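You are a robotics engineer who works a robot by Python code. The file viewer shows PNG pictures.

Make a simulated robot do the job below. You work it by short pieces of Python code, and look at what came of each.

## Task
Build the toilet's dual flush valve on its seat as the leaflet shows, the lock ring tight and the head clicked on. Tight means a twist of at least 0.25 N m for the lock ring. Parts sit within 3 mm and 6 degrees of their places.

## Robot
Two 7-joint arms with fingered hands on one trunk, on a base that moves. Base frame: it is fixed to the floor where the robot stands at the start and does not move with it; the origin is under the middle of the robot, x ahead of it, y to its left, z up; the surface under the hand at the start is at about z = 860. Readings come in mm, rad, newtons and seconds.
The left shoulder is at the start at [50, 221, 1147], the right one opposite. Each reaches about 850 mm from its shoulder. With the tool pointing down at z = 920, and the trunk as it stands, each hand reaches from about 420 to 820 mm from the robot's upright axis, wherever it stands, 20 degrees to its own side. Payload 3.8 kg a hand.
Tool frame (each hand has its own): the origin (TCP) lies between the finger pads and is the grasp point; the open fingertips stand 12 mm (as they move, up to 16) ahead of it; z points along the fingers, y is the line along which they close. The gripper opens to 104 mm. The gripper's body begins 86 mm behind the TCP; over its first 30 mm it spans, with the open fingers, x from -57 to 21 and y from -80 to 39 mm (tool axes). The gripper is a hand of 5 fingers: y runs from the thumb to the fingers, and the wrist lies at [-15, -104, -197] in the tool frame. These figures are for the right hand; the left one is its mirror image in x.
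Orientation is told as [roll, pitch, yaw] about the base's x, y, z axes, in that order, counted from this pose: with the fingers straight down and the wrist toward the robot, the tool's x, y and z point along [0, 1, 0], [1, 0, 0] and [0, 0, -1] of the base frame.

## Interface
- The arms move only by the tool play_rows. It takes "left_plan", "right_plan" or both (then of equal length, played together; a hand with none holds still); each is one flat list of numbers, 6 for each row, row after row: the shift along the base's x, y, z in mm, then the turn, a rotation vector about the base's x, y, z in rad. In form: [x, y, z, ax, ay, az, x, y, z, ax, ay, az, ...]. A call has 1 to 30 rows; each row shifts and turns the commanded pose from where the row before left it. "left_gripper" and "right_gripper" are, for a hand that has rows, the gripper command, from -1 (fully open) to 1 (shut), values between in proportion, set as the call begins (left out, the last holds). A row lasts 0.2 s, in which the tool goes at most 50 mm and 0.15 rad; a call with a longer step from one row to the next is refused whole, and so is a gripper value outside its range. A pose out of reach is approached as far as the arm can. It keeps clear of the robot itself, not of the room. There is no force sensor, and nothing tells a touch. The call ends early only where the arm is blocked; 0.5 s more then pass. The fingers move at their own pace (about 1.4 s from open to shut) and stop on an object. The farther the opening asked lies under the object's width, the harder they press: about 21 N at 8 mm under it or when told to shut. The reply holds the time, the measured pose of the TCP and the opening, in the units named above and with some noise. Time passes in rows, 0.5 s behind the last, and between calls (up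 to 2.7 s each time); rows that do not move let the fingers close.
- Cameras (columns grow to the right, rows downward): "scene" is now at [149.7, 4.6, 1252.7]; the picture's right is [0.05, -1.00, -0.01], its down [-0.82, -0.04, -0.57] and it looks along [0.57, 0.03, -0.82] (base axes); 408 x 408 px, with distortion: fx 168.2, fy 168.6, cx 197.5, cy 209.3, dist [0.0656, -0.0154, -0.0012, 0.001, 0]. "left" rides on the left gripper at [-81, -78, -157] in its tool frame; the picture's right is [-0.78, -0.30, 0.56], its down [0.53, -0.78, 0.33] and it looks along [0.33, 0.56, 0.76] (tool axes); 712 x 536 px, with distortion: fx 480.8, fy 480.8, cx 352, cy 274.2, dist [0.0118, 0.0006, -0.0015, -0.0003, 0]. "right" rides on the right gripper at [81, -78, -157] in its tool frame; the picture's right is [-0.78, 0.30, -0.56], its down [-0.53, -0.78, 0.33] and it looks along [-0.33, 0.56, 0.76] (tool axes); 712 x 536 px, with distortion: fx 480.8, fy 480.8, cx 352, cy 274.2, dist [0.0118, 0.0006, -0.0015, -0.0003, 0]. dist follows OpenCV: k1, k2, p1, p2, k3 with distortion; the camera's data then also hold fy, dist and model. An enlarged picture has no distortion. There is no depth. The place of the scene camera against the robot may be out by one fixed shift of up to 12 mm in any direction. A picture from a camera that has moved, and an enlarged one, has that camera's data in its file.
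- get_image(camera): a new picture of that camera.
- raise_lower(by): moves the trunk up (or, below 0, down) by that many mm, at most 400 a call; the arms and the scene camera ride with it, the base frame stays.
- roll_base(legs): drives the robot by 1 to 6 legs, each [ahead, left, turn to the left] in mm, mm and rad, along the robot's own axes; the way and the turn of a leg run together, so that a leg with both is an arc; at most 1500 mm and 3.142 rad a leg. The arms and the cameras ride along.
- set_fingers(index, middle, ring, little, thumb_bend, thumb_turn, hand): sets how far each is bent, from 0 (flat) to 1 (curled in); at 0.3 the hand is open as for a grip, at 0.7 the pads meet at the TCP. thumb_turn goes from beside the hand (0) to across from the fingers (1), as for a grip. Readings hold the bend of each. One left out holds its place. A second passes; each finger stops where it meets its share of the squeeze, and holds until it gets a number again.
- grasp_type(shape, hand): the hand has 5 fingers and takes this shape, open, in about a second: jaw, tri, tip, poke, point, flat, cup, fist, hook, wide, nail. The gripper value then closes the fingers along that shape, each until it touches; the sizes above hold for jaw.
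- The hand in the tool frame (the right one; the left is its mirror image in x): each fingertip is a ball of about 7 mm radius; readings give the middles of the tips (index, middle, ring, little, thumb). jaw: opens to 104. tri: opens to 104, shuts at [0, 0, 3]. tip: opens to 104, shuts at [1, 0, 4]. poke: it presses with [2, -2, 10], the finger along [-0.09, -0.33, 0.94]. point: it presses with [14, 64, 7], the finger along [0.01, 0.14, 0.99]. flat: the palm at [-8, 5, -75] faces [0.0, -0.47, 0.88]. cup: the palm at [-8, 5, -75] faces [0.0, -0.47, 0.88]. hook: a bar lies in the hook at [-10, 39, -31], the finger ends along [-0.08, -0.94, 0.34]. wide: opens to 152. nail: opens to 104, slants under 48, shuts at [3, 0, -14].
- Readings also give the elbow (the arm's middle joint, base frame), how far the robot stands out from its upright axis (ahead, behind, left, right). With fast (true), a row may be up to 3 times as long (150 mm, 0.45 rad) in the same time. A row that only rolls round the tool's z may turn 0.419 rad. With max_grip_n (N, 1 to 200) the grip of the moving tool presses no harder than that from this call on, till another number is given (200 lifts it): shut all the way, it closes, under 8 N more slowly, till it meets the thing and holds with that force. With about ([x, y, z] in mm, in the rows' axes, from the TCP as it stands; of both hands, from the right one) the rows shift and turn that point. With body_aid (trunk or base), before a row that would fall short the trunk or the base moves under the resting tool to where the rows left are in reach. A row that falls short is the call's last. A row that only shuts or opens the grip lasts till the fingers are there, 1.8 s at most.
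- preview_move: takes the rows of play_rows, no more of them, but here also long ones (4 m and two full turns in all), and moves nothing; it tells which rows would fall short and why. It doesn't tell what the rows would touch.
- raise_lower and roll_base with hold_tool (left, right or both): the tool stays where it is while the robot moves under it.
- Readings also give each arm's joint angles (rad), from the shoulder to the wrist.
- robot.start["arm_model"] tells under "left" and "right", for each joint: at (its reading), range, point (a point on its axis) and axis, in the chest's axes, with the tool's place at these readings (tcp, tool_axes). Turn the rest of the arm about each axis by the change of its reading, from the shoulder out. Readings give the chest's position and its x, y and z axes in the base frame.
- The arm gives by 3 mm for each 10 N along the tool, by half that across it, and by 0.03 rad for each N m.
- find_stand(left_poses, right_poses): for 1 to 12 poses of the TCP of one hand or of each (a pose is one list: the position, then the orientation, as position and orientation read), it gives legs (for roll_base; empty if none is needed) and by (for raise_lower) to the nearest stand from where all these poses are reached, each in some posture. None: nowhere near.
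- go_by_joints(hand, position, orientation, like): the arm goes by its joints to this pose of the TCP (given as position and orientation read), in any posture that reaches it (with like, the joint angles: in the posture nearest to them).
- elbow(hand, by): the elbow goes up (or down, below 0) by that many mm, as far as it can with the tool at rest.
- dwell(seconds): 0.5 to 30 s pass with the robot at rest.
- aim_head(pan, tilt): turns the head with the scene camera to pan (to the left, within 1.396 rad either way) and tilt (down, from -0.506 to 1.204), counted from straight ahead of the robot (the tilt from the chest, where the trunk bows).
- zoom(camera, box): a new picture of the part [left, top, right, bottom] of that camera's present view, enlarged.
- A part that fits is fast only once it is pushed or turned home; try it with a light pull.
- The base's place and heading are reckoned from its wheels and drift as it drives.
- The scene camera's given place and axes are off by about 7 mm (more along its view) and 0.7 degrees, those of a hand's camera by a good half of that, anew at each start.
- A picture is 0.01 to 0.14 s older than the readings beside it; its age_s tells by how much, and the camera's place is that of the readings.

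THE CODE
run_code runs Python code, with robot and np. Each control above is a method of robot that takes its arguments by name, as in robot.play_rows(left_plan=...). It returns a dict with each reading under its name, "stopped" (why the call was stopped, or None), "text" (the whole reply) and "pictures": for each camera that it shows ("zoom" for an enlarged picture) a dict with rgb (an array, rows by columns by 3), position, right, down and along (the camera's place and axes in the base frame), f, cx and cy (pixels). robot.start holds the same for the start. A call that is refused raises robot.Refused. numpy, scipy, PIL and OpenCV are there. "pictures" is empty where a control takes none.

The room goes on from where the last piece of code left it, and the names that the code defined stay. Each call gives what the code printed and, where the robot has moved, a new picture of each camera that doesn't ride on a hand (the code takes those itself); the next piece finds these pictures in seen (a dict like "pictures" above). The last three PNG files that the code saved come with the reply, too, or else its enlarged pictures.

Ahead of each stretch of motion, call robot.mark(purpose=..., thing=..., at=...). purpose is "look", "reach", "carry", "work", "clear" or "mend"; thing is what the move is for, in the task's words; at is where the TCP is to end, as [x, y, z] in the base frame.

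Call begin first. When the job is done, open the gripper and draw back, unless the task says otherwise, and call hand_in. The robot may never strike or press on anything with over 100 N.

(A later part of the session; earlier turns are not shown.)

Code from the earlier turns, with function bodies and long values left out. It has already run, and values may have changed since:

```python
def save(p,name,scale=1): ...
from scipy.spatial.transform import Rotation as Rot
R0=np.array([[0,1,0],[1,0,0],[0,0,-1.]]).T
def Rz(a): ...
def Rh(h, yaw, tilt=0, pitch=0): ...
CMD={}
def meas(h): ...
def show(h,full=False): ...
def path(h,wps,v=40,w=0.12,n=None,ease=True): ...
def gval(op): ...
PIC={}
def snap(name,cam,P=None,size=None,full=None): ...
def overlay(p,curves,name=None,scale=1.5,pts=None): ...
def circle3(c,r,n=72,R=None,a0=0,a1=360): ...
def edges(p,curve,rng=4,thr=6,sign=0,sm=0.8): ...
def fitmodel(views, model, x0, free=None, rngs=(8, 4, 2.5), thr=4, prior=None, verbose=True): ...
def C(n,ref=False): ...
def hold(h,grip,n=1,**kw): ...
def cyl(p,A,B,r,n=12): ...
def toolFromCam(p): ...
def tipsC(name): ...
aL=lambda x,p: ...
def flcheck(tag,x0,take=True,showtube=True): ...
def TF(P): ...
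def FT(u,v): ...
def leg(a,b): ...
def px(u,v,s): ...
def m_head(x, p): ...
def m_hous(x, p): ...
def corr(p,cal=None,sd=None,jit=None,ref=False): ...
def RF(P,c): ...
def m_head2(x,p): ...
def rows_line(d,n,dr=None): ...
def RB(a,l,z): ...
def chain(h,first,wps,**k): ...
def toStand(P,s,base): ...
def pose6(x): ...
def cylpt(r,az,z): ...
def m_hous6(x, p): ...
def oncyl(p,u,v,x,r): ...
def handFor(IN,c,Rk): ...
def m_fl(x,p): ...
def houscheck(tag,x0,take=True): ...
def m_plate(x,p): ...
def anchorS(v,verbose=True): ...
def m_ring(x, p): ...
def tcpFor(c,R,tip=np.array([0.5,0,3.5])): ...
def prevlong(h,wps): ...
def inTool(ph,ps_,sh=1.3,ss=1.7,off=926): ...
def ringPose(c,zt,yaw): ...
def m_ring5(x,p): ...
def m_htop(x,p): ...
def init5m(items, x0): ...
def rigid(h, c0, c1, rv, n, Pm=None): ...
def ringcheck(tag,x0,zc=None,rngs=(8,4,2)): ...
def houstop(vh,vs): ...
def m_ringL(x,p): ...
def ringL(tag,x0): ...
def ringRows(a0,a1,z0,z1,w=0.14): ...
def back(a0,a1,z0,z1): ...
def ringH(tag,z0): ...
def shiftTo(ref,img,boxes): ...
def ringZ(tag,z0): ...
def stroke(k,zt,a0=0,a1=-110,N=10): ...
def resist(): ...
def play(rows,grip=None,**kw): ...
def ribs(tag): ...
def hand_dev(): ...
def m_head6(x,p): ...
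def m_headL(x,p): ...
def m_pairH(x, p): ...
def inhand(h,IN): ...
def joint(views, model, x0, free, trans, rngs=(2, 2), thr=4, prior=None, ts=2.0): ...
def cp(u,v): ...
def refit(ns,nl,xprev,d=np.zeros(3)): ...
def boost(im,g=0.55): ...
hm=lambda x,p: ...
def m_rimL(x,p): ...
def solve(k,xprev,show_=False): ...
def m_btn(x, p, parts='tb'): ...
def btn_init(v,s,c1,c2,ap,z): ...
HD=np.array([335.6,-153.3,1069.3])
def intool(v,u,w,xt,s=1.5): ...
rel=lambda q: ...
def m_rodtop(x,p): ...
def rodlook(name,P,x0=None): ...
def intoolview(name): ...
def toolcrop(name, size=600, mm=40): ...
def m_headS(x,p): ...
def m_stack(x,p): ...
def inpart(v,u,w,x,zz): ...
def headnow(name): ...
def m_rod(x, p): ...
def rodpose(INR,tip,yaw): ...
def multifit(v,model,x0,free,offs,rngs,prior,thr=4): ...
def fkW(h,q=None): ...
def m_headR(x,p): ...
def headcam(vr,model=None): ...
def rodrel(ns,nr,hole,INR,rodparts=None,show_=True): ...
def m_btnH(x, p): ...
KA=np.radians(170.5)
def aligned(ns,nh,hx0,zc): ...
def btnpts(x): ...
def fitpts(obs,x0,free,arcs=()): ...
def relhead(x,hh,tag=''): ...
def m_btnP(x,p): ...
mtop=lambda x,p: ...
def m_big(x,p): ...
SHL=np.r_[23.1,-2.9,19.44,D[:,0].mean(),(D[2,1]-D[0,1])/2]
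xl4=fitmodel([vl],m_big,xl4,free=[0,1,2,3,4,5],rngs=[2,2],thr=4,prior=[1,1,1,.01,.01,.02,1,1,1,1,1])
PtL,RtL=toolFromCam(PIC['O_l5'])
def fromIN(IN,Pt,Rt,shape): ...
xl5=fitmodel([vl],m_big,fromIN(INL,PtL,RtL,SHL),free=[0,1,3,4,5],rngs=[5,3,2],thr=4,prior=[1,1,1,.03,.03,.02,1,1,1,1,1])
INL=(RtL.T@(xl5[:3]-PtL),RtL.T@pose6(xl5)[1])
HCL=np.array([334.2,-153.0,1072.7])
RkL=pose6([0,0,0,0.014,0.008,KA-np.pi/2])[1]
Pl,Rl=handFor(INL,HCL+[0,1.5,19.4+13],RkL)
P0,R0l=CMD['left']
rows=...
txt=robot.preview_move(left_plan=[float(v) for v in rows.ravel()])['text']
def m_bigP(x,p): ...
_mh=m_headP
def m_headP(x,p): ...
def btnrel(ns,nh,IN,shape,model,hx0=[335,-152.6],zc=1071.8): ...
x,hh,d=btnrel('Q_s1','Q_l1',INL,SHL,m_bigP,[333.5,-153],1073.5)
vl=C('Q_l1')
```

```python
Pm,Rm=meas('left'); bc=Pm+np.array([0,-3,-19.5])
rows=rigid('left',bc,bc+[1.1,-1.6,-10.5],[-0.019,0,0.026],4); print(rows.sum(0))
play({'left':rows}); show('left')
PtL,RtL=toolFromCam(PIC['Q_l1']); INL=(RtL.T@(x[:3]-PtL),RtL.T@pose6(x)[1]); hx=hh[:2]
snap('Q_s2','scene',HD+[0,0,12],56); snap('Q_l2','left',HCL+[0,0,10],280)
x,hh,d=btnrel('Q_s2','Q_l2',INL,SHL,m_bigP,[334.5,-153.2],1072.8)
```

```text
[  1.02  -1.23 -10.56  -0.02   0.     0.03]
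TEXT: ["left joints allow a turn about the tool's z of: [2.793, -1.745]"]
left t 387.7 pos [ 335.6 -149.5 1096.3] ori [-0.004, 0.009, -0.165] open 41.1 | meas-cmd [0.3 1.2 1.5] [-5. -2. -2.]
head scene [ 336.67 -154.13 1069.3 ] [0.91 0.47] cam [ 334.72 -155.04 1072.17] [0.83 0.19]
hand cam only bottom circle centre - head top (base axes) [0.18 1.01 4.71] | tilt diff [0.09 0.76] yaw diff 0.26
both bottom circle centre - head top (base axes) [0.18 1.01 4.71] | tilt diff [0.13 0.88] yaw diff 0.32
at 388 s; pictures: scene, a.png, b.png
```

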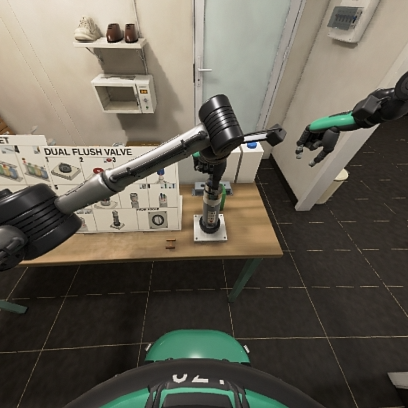

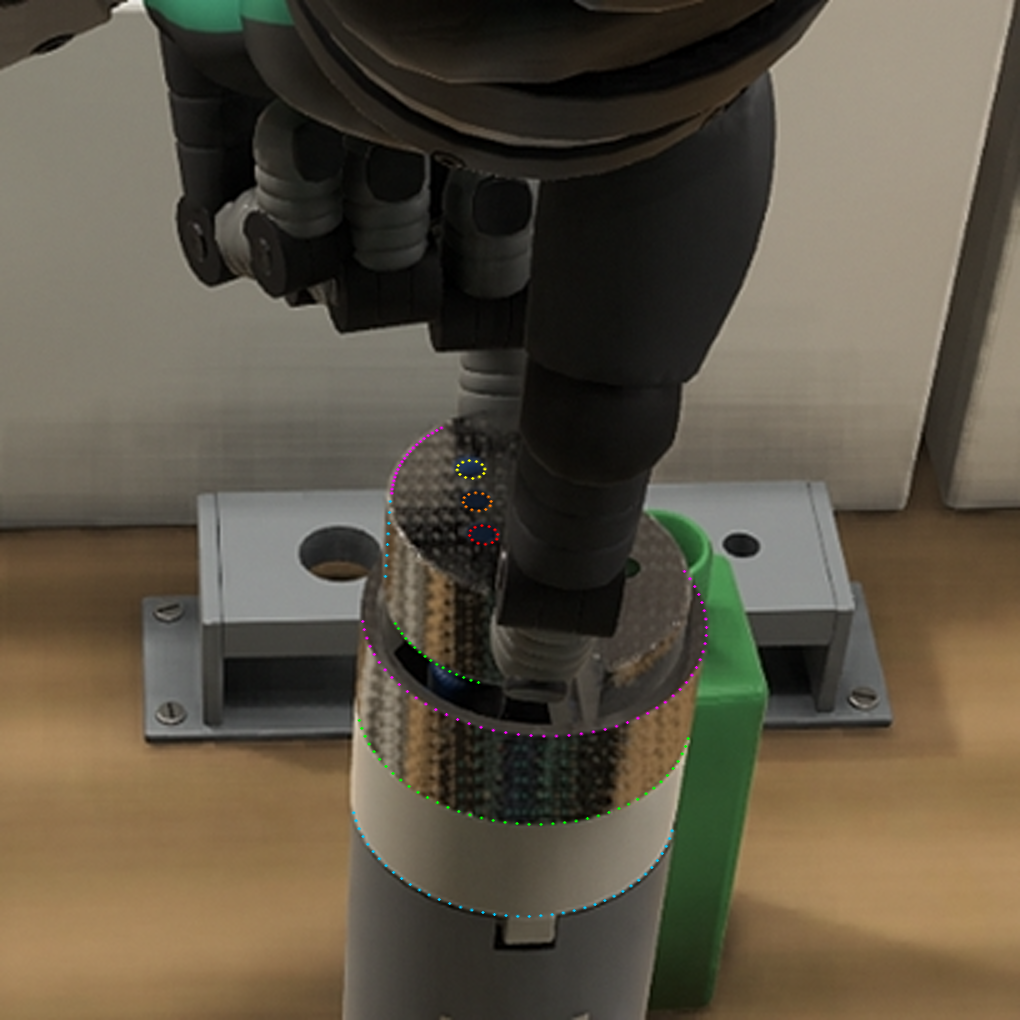

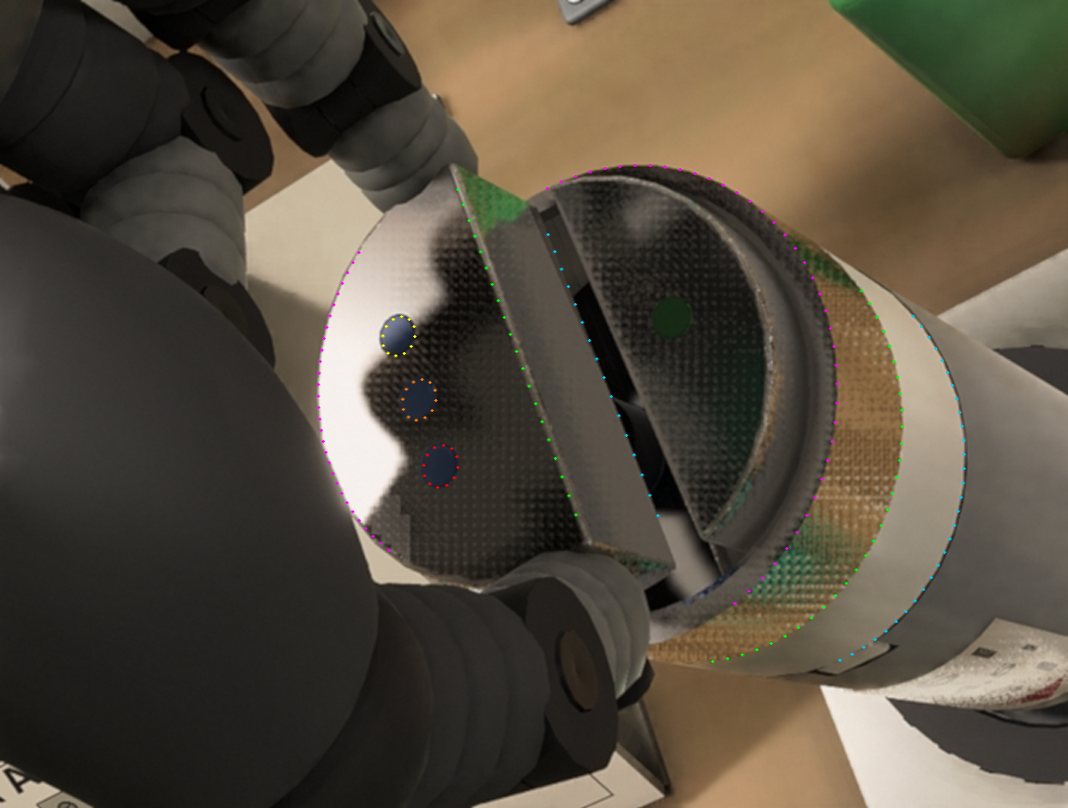

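```python
play({'left':np.array([[-0.1,-0.8,-2,0,-0.004,0],[0,0,-2,0,-0.004,0],[0,0,-1.2,0,0,0]])}); show('left')
snap('Q_s3','scene',HD+[0,0,12],56); snap('Q_l3','left',HCL+[0,0,10],280)
x,hh,d=btnrel('Q_s3','Q_l3',INL,SHL,m_bigP,[334.5,-153.8],1072.6)
```

```text
TEXT: ["left joints allow a turn about the tool's z of: [2.793, -1.745]"]
left t 388.5 pos [ 334.7 -151.  1091.9] ori [-0.004, 0.001, -0.164] open 41.1 | meas-cmd [-0.5  0.5  2.3] [-6. -2. -1.]
head scene [ 336.61 -154.04 1069.3 ] [0.89 0.46] cam [ 334.84 -152.98 1071.51] [0.92 0.28]
hand cam only bottom circle centre - head top (base axes) [-0.32 -0.12 -0.47] | tilt diff [-0.24  0.22] yaw diff 0.21
both bottom circle centre - head top (base axes) [-0.33 -0.1  -0.49] | tilt diff [-0.23  0.33] yaw diff 0.25
at 389 s; pictures: scene, a.png, b.png
```

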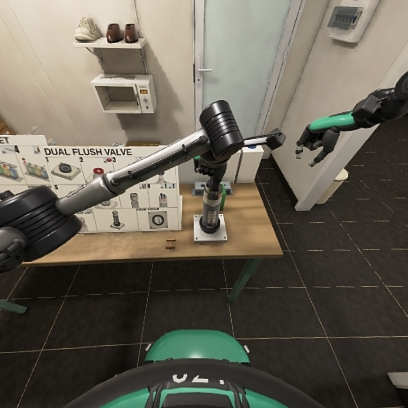

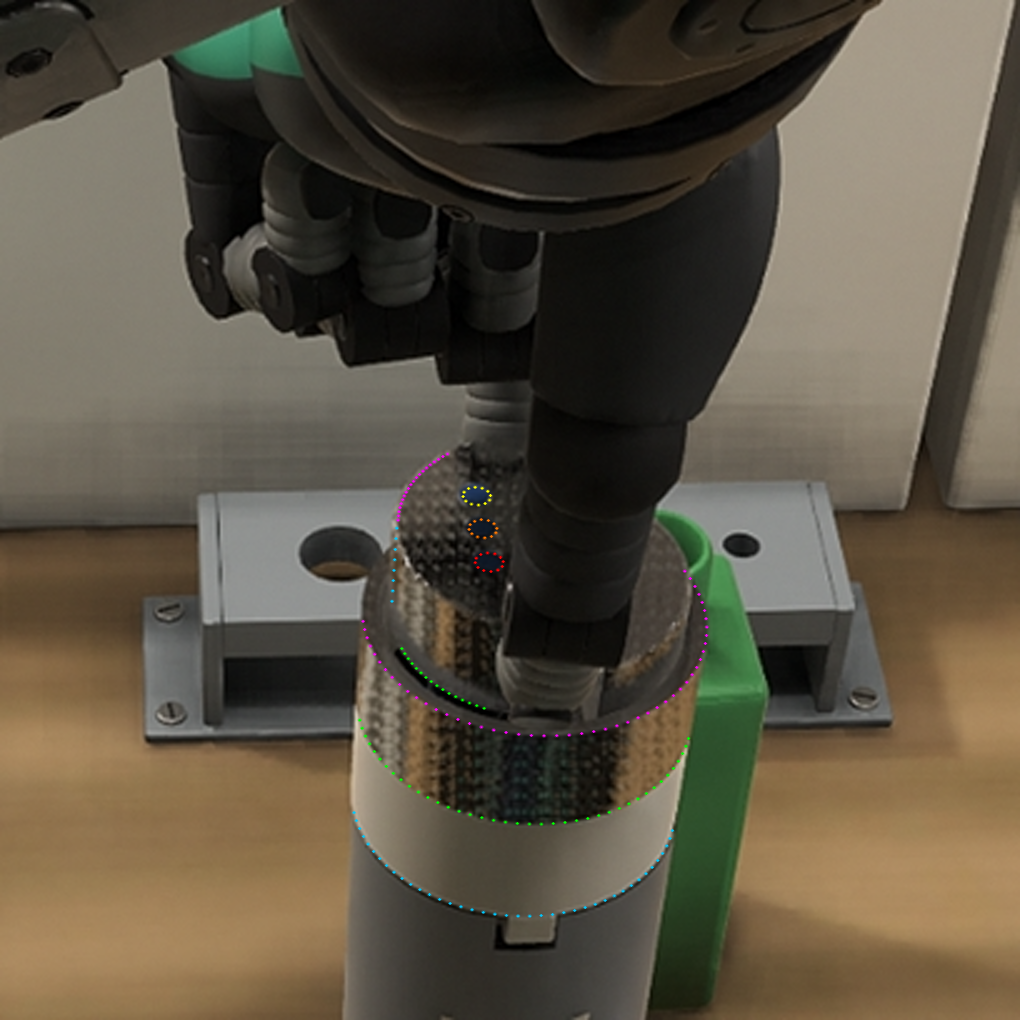

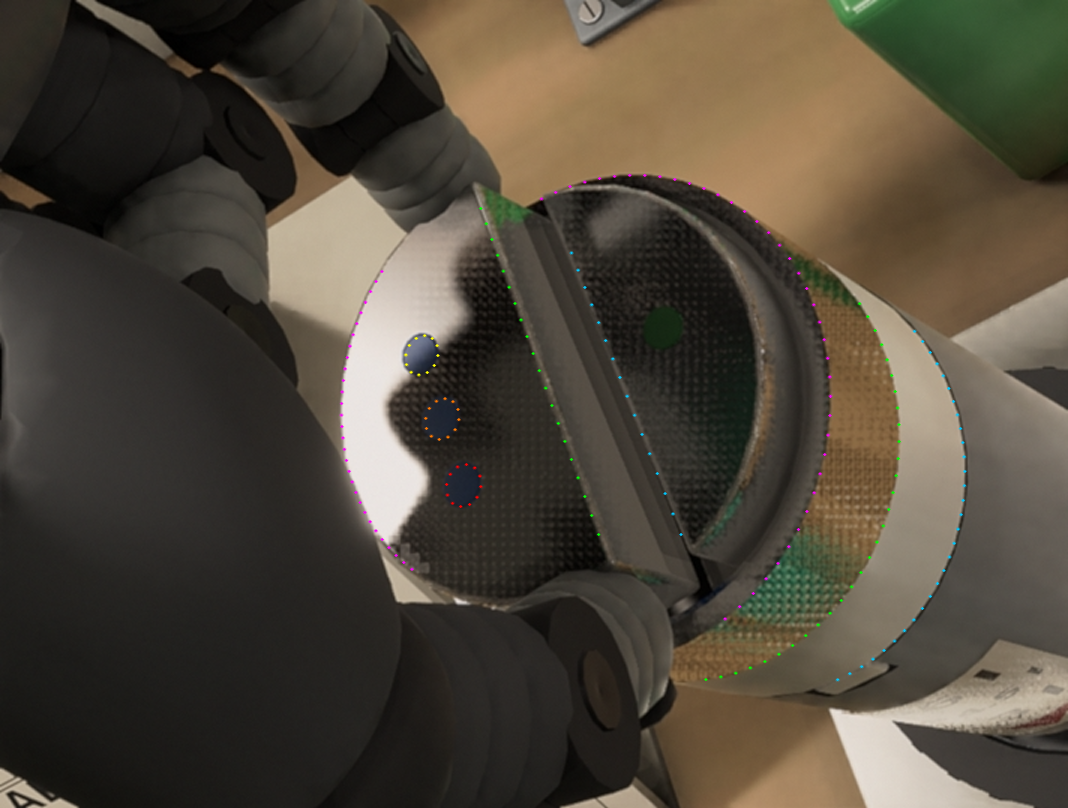

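```python
play({'left':np.array([[0.3,0.3,-1.5,0,0,0],[0,0.1,-1.8,0,0,0],[0,0,-1.8,0,0,0],[0,0,-1.4,0,0,0]])}); show('left')
snap('Q_s4','scene',HD+[0,0,12],56); snap('Q_l4','left',HCL+[0,0,10],280)
mtopL=lambda x,p:m_bigP(x,p)[:4] if p['cam']=='scene' else m_bigP(x,p)[:5]
x,hh,d=btnrel('Q_s4','Q_l4',INL,SHL,mtopL,[334.5,-153.8],1072.4)
```

```text
TEXT: ["left joints allow a turn about the tool's z of: [2.793, -1.745]"]
left t 389.7 pos [ 334.1 -151.  1082.7] ori [-0.004, 0.001, -0.164] open 41.1 | meas-cmd [-1.4  0.1 -0.4] [-6. -2. -1.]
head scene [ 336.66 -154.05 1069.3 ] [0.87 0.47] cam [ 333.75 -153.56 1073.41] [0.84 0.23]
hand cam only bottom circle centre - head top (base axes) [-0.51 -0.   -7.92] | tilt diff [-0.05  0.29] yaw diff 0.13
both bottom circle centre - head top (base axes) [-0.36  0.11 -8.13] | tilt diff [0.04 0.29] yaw diff 0.17
at 390 s; pictures: scene, a.png, b.png
```

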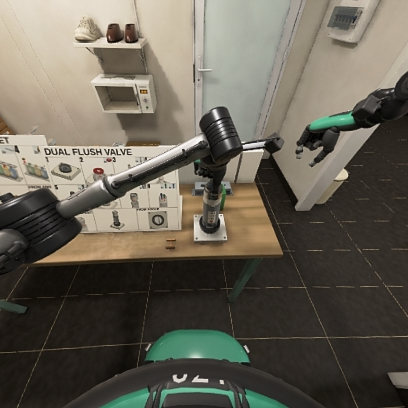

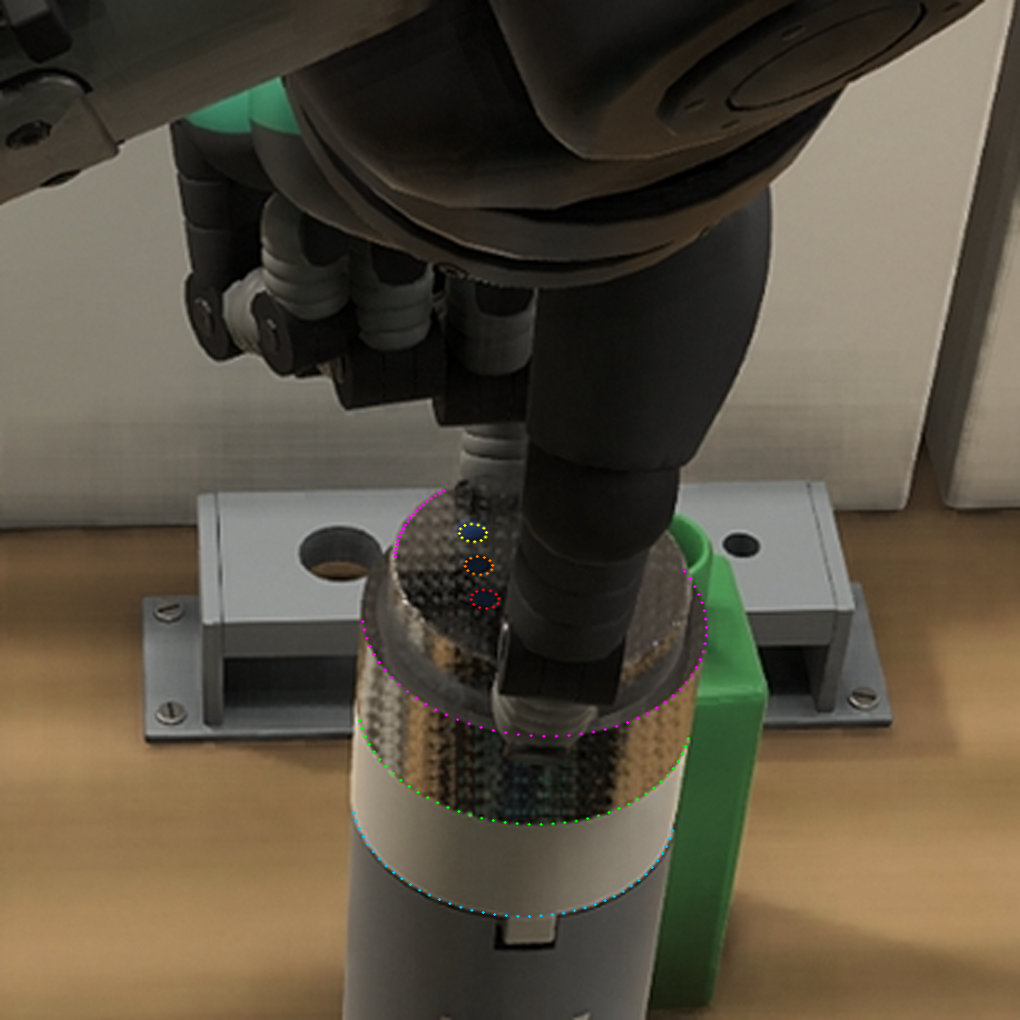

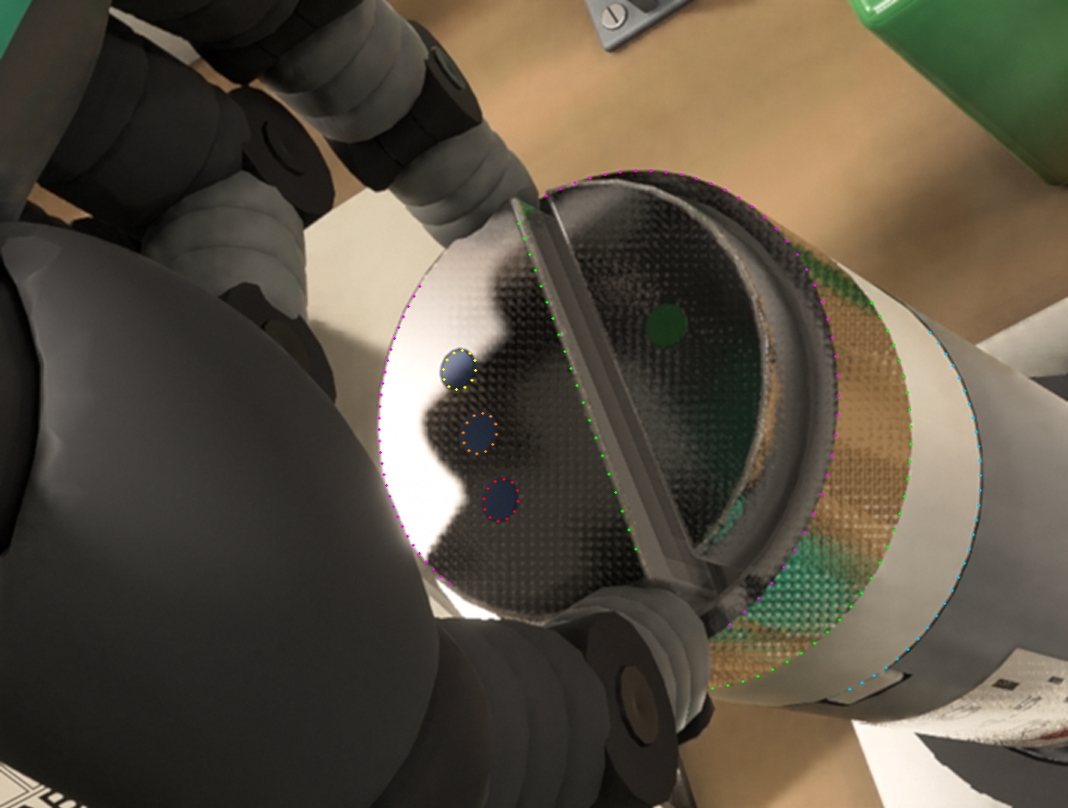

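```python
robot.mark(purpose='clear',thing='large button',at=[300.0,200.0,1150.0])
hold('left',gval(64))
snap('Q_s5','scene',HD+[0,0,12],56); snap('Q_l5','left',HCL+[0,0,10],280)
x,hh,d=btnrel('Q_s5','Q_l5',(INL[0]+[0,0,2.2],INL[1]),SHL,mtopL,[333.8,-153.6],1073.2)
print('large top over rim',(x[:3]-hh[:3]).round(2))
```

```text
TEXT: ["left joints allow a turn about the tool's z of: [2.793, -1.745]"]
left t 391.5 pos [ 334.1 -151.1 1082.8] ori [-0.004, 0.001, -0.164] open 63.6 | meas-cmd [-1.4  0.  -0.3] [-6. -2. -1.]
  tips [[0.3, 39.7, 3.2], [8.9, -4.1, -48.0], [25.3, -6.4, -56.1], [37.1, -7.2, -63.4], [-0.4, -39.9, 2.7]] bend [0.45, 0.93, 0.96, 0.97, 0.45, 1.0] 
  q [1.108, 0.236, -1.143, 1.742, 0.487, -1.751, 1.236] elbow [211.2, 193.0, 1182.1] chest [-149.2, 13.8, 1303.9] [0.9693, -0.2451, -0.019] base [-124.6, 9.4, -0.247]
head scene [ 336.75 -154.01 1069.3 ] [0.7  0.46] cam [ 333.82 -153.54 1073.57] [0.7  0.31]
hand cam only bottom circle centre - head top (base axes) [ -0.65  -0.03 -10.1 ] | tilt diff [ 0.54 -0.11] yaw diff -0.45
both bottom circle centre - head top (base axes) [ -0.52   0.08 -10.3 ] | tilt diff [ 0.58 -0.14] yaw diff -0.46
large top over rim [-0.46 -0.36  9.14]
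at 391 s; pictures: scene, a.png, b.png
```

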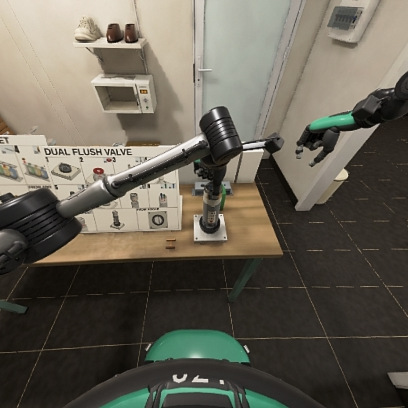

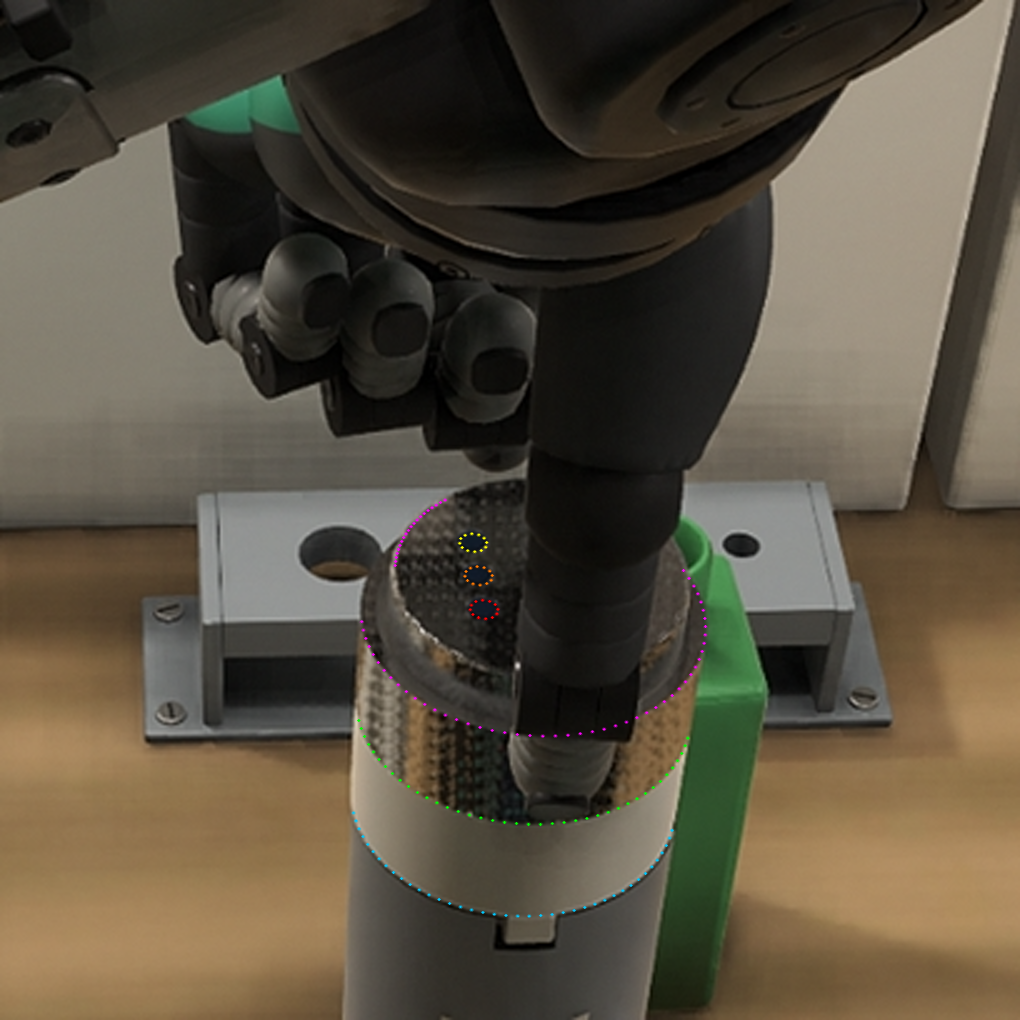

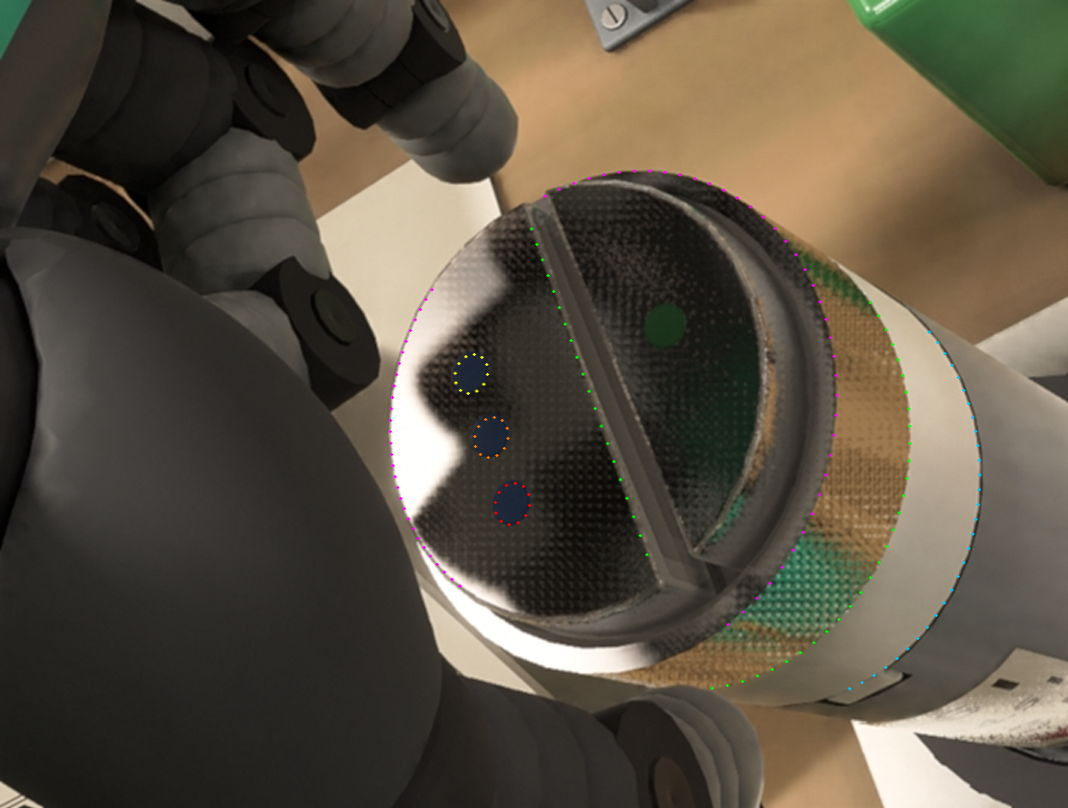

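```python
robot.mark(purpose='clear',thing='large button',at=[300,200,1150])
rowsL=path('left',[(CMD['left'][0]+[0,2,34],None),(np.array([325,-40,1152.]),None),(np.array([300,200,1150.]),Rh('left',0))],v=40)
print(np.round(np.cumsum(rowsL,0)[:,:3]+CMD['left'][0]))
r=play({'left':rowsL,'right':np.zeros_like(rowsL)},{'left':-1,'right':-1})
show('left'); show('right'); print(r['stopped'])
p=snap('final_scene','scene',HD+[0,0,-90],170)
save(p,'a.png',1.5)
p2=snap('final_head','scene',HD+[0,0,0],60)
save(p2,'b.png',1.5)
print([k for k in PIC.keys()])
```

```text
[[ 336. -151. 1101.]
 [ 335. -146. 1123.]
 [ 332. -115. 1139.]
 [ 328.  -70. 1150.]
 [ 324.  -29. 1152.]
 [ 320.    9. 1152.]
 [ 316.   46. 1152.]
 [ 312.   84. 1152.]
 [ 308.  122. 1151.]
 [ 304.  161. 1151.]
 [ 301.  188. 1150.]
 [ 300.  200. 1150.]]
TEXT: ["left joints allow a turn about the tool's z of: [4.014, -0.524]", "right joints allow a turn about the tool's z of: [2.967, -1.396]"]
left t 394.4 pos [ 300.8  198.5 1150.9] ori [-0.001, -0.005, -0.003] open 99.0 | meas-cmd [ 0.8 -1.5  0.9] [-1. -5. -3.]
right t 394.4 pos [ 341.8 -432.9 1123.1] ori [0.0, 0.002, 0.263] open 98.5 | meas-cmd [ 1.8 -2.9  3.1] [-1.  1.  1.]
None
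['A_s_seat', 'A_s_seal', 'A_s_rack', 'A_s_ring', 'A_r_ring', 'A_r_rack', 'A_l_bS', 'A_l_tube', '0_s_seat2', '0_s_ring2', '0_s_tube2', '0_s_seal', '0_s_bS', '0_s_bL', '0_s_fl', '0_s_seat3', '0_s_tube3', 'A_r1_full', 'A_r1_seat', 'A_r1_tube', 'A_r1_tips', 'A_r1_thumb', 'A_s1_thumb', 'A_r_full', '0_r_full', 'A_r2_full', 'A_r2_seal', 'A_r2_seat', 'A_s2_seal', 'A_r2_tips', 'A_r2_thumb', 't', 'seal1_h', 'seal1_s', 'seal2_h', 'seal2_s', 'seal3_h', 'seal3_s', 'seal4_h', 'seal4_s', 'seal5_h', 'seal5_s', 'tube1_h', 'tube1_s', 'A_r3_rods', 'A_r3_full', 'A_s3_seat', 'tube2_h', 'tube2_s', 'tube2_low', 'tube3_h', 'tube3_s', 'tube3_low', 'tube4_h', 'tube4_s', 'tube5_h', 'tube5_s', 'A_s_fl', 'A_s_bL', 'A_s_bS', 'A_l2_full', 'A_l2_fl', 'A_l2_tips', 'A_l2_thumb', 'A_s4_tube', 'fl1_h', 'fl1_s', 'fl2_h', 'fl2_s', 'fl3_h', 'fl3_s', 'fl4_h', 'fl4_s', 'A_s5_tube', 'B_s_full', 'C_s_full', 'D_s_full', 'D_s_head', 'D_s_hous', 'D_l_full', 'D_r_full', 'D_l_head', 'D_r_hous', 'D_l2_head', 'D_r2_hous', 'D_l3_head', 'D_r3_hous', 'D_s4_hous', 'D_s4_head', 'D_l4_head', 'D_r4_hous', 'D_s5_key', 'E_s_full', 'E_s_seat', 'E_s_hous', 'E_r_hous', 'E_s_key', 'h1_h', 'h1_s', 'h2_h', 'h2_s', 'h3_h', 'h3_s', 'h4_h', 'h4_s', 'h5_h', 'h5_s', 'E_s_ring', 'r1_h', 'r1_s', 'E_s_hous1', 'r2_h', 'r2_s', 'r3_h', 'r3_s', 'r4_h', 'r4_s', 'r5_h', 'r5_s', 'r6_h', 'r6_s', 'r7_h', 'r7_s', 'r8_h', 'r8_s', 'r9_h', 'r9_s', 'r10_h', 'r10_s', 'r11_h', 'r11_s', 'r12_s', 'r12_h', 'r13_h', 'r13_s', 'r13_s2', 'r14_h', 'r14_s', 'r15_s', 'st2_0', 'st2_h', 'z3', 'st3_0', 'st3_h', 'z4', 'st4_0', 'st4_h', 'z5', 'st5_0', 'st5_h', 'z6', 'st6_0', 'st6_h', 'z7', 'st7_0', 'st7_h', 'z8', 'st8_0', 'st8_h', 'z9', 'st9_0', 'st9_h', 'z10', 'st10_0', 'st10_h', 'z11', 'st11_0', 'st11_h', 'z12', 'st12_0', 't0_s', 't1_s', 't2_s', 'E_s_head', 'E_l_head', 'E_s_hous2',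 'F_s_key', 'F_s_notch', 'F_l_head', 'G_s_head', 'G_l_head', 'G_s_head2', 'G_l_head2', 'G_s_head3', 'G_l_head3', 'G_s_head4', 'G_l_head4', 'G_s_head5', 'G_l_head5', 'G_s_head6', 'G_l_head6', 'G_s_head7', 'G_l_head7', 'G_s_head8', 'G_l_head8', 'G_s_gap8', 'G_l_gap8', 'G_s_head9', 'G_l_head9', 'G_s_head10', 'G_l_head10', 'G_s_head11', 'G_l_head11', 'G_s_head12', 'G_l_head12', 'G_s_head13', 'G_l_head13', 'G_s_head14', 'G_l_head14', 'G_s_head15', 'G_l_head15', 'H_s_bS', 'H_s_bL', 'H_s_rack', 'I_r_full', 'I_r_rod', 'I_s_hand', 'I_s_head', 'I_r_tips', 'I_s_tips', 'I_r_rod2', 'I_s_rod2', 'I_r_rod3', 'I_r_rod4', 'I_r_rod5', 'I_r_th', 'I_r_full5', 'I_r_rod6', 'I_r_rod7', 'I_r_rod8', 'I_r_rod9', 'I_s_head2', 'I_r_rod10', 'J_s_head', 'J_l_head', 'I_r_rod11', 'I_s_rod11', 'J_s_head2', 'J_l_head2', 'J_s_head3', 'K_s1', 'K_r1', 'K_s2', 'K_r2', 'K_s3', 'K_r3', 'K_r3z', 'K_s4', 'K_r4', 'K_s5', 'K_r5', 'L_r1', 'L_r2', 'L_r3', 'L_r4', 'M_s1', 'M_r1', 'M_s2', 'M_r2', 'M_r3', 'M_s5', 'M_r5', 'N_r1', 'N_s1', 'N_r2', 'N_r3', 'O_l1', 'O_l1f', 'P_s1', 'P_r1', 'P_s2', 'P_r2', 'P_s3', 'P_r3', 'P_s4', 'P_r4', 'P_s5', 'P_r5', 'O_l2', 'O_l3', 'Q_s0', 'O_l4', 'O_l5', 'Q_s1', 'Q_l1', 'Q_s2', 'Q_l2', 'Q_s3', 'Q_l3', 'Q_s4', 'Q_l4', 'Q_s5', 'Q_l5', 'final_scene', 'final_head']
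at 394 s; pictures: scene, a.png, b.png
```

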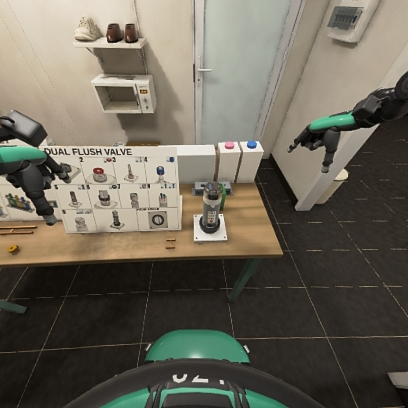

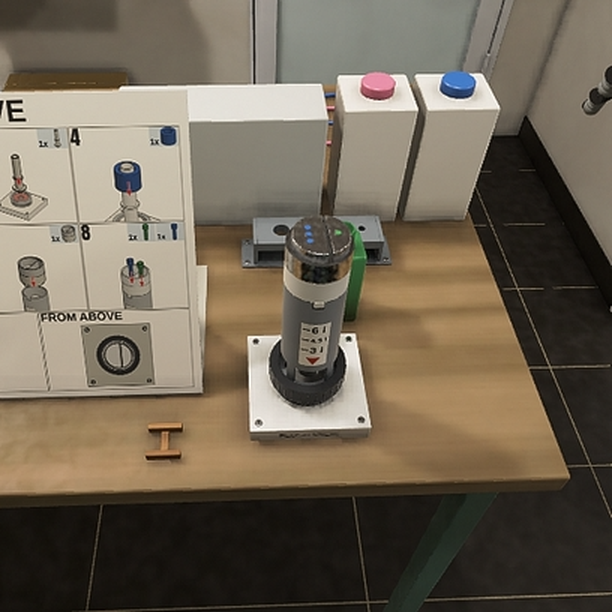

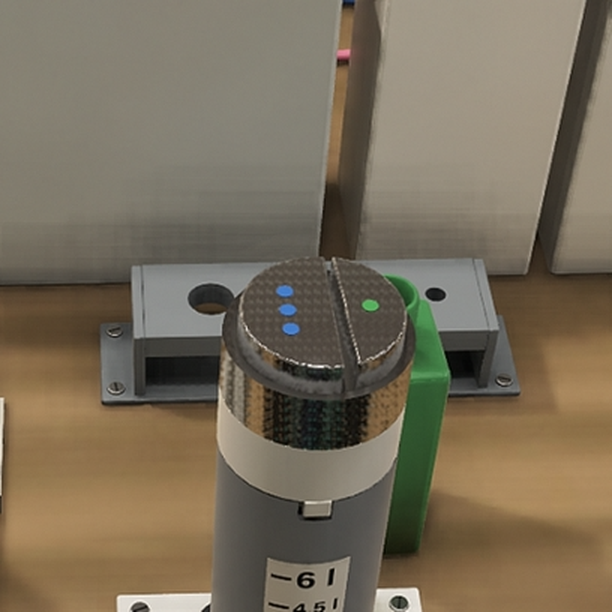

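```python
z=robot.zoom(camera='scene',box=[60,150,185,240])['pictures']['zoom']; save(z,'a.png',2.2)
z=robot.zoom(camera='scene',box=[178,178,244,244])['pictures']['zoom']; save(z,'b.png',2)
save(PIC['E_s_full'],'c.png',2)
```

```text
at 394 s; pictures: a.png, b.png, c.png
```

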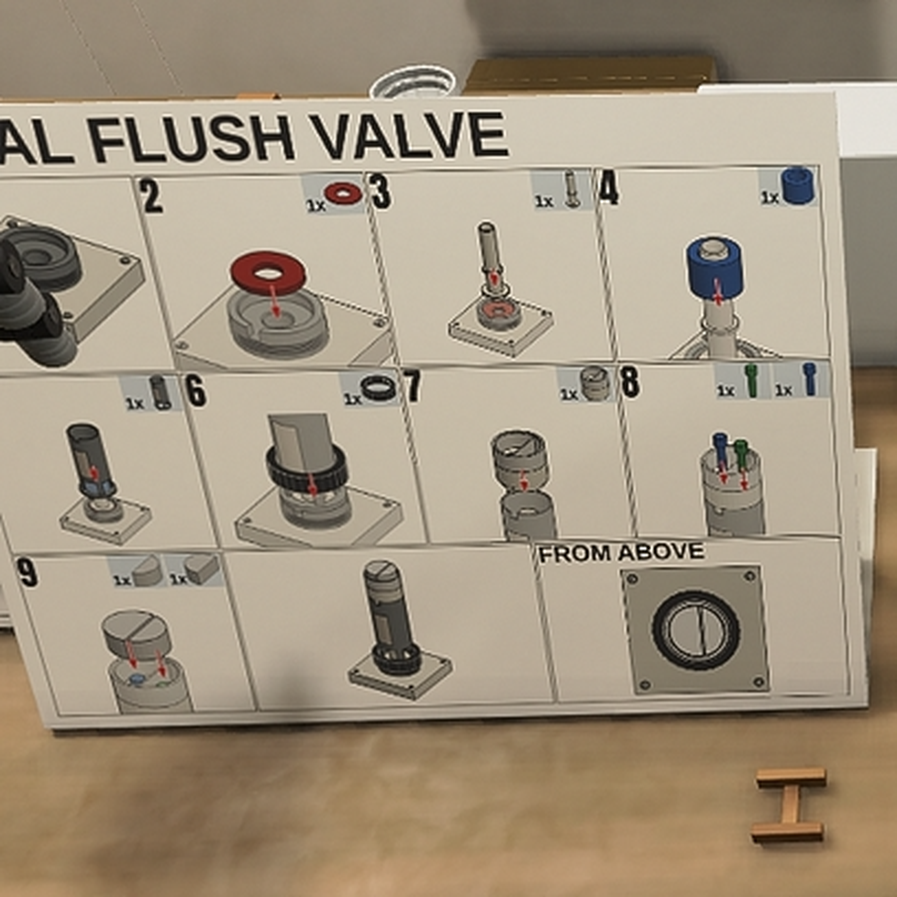

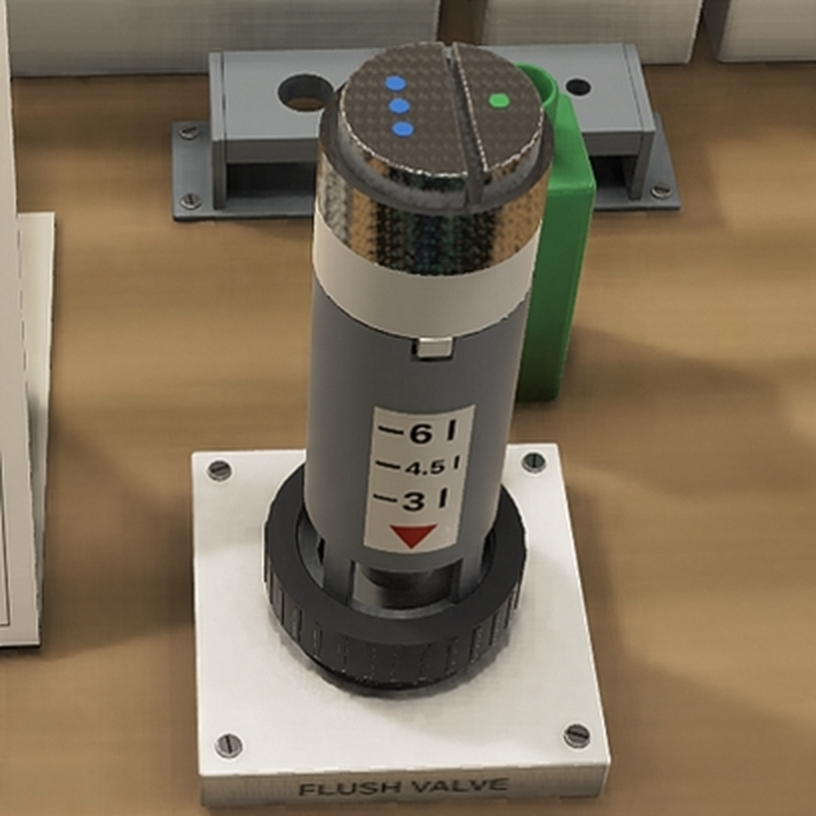

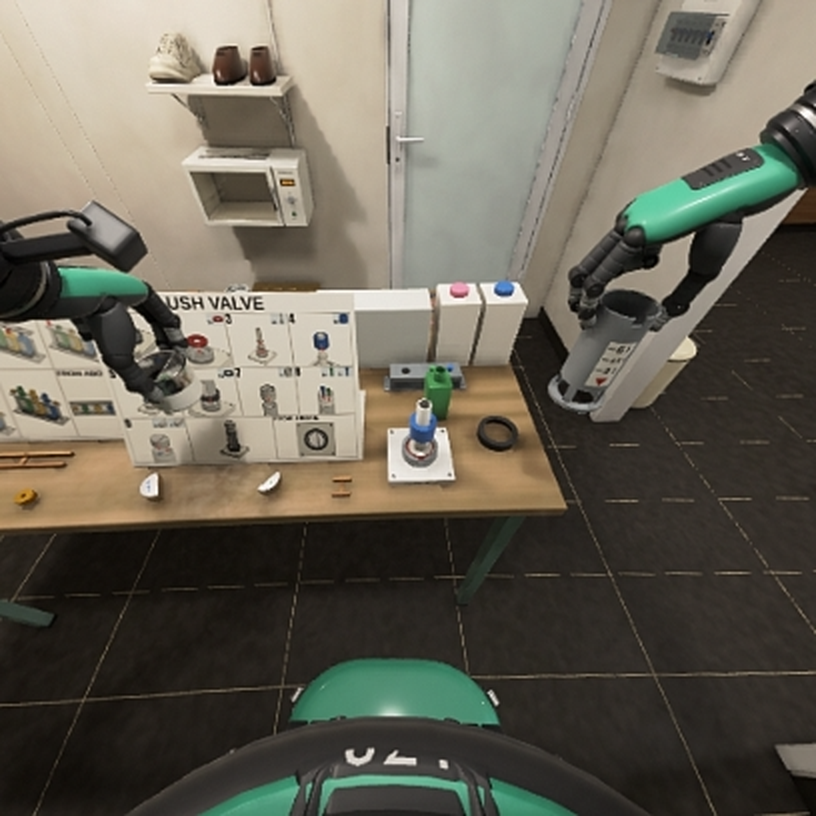

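Request:
hand_in()

```text
Handed in.
```

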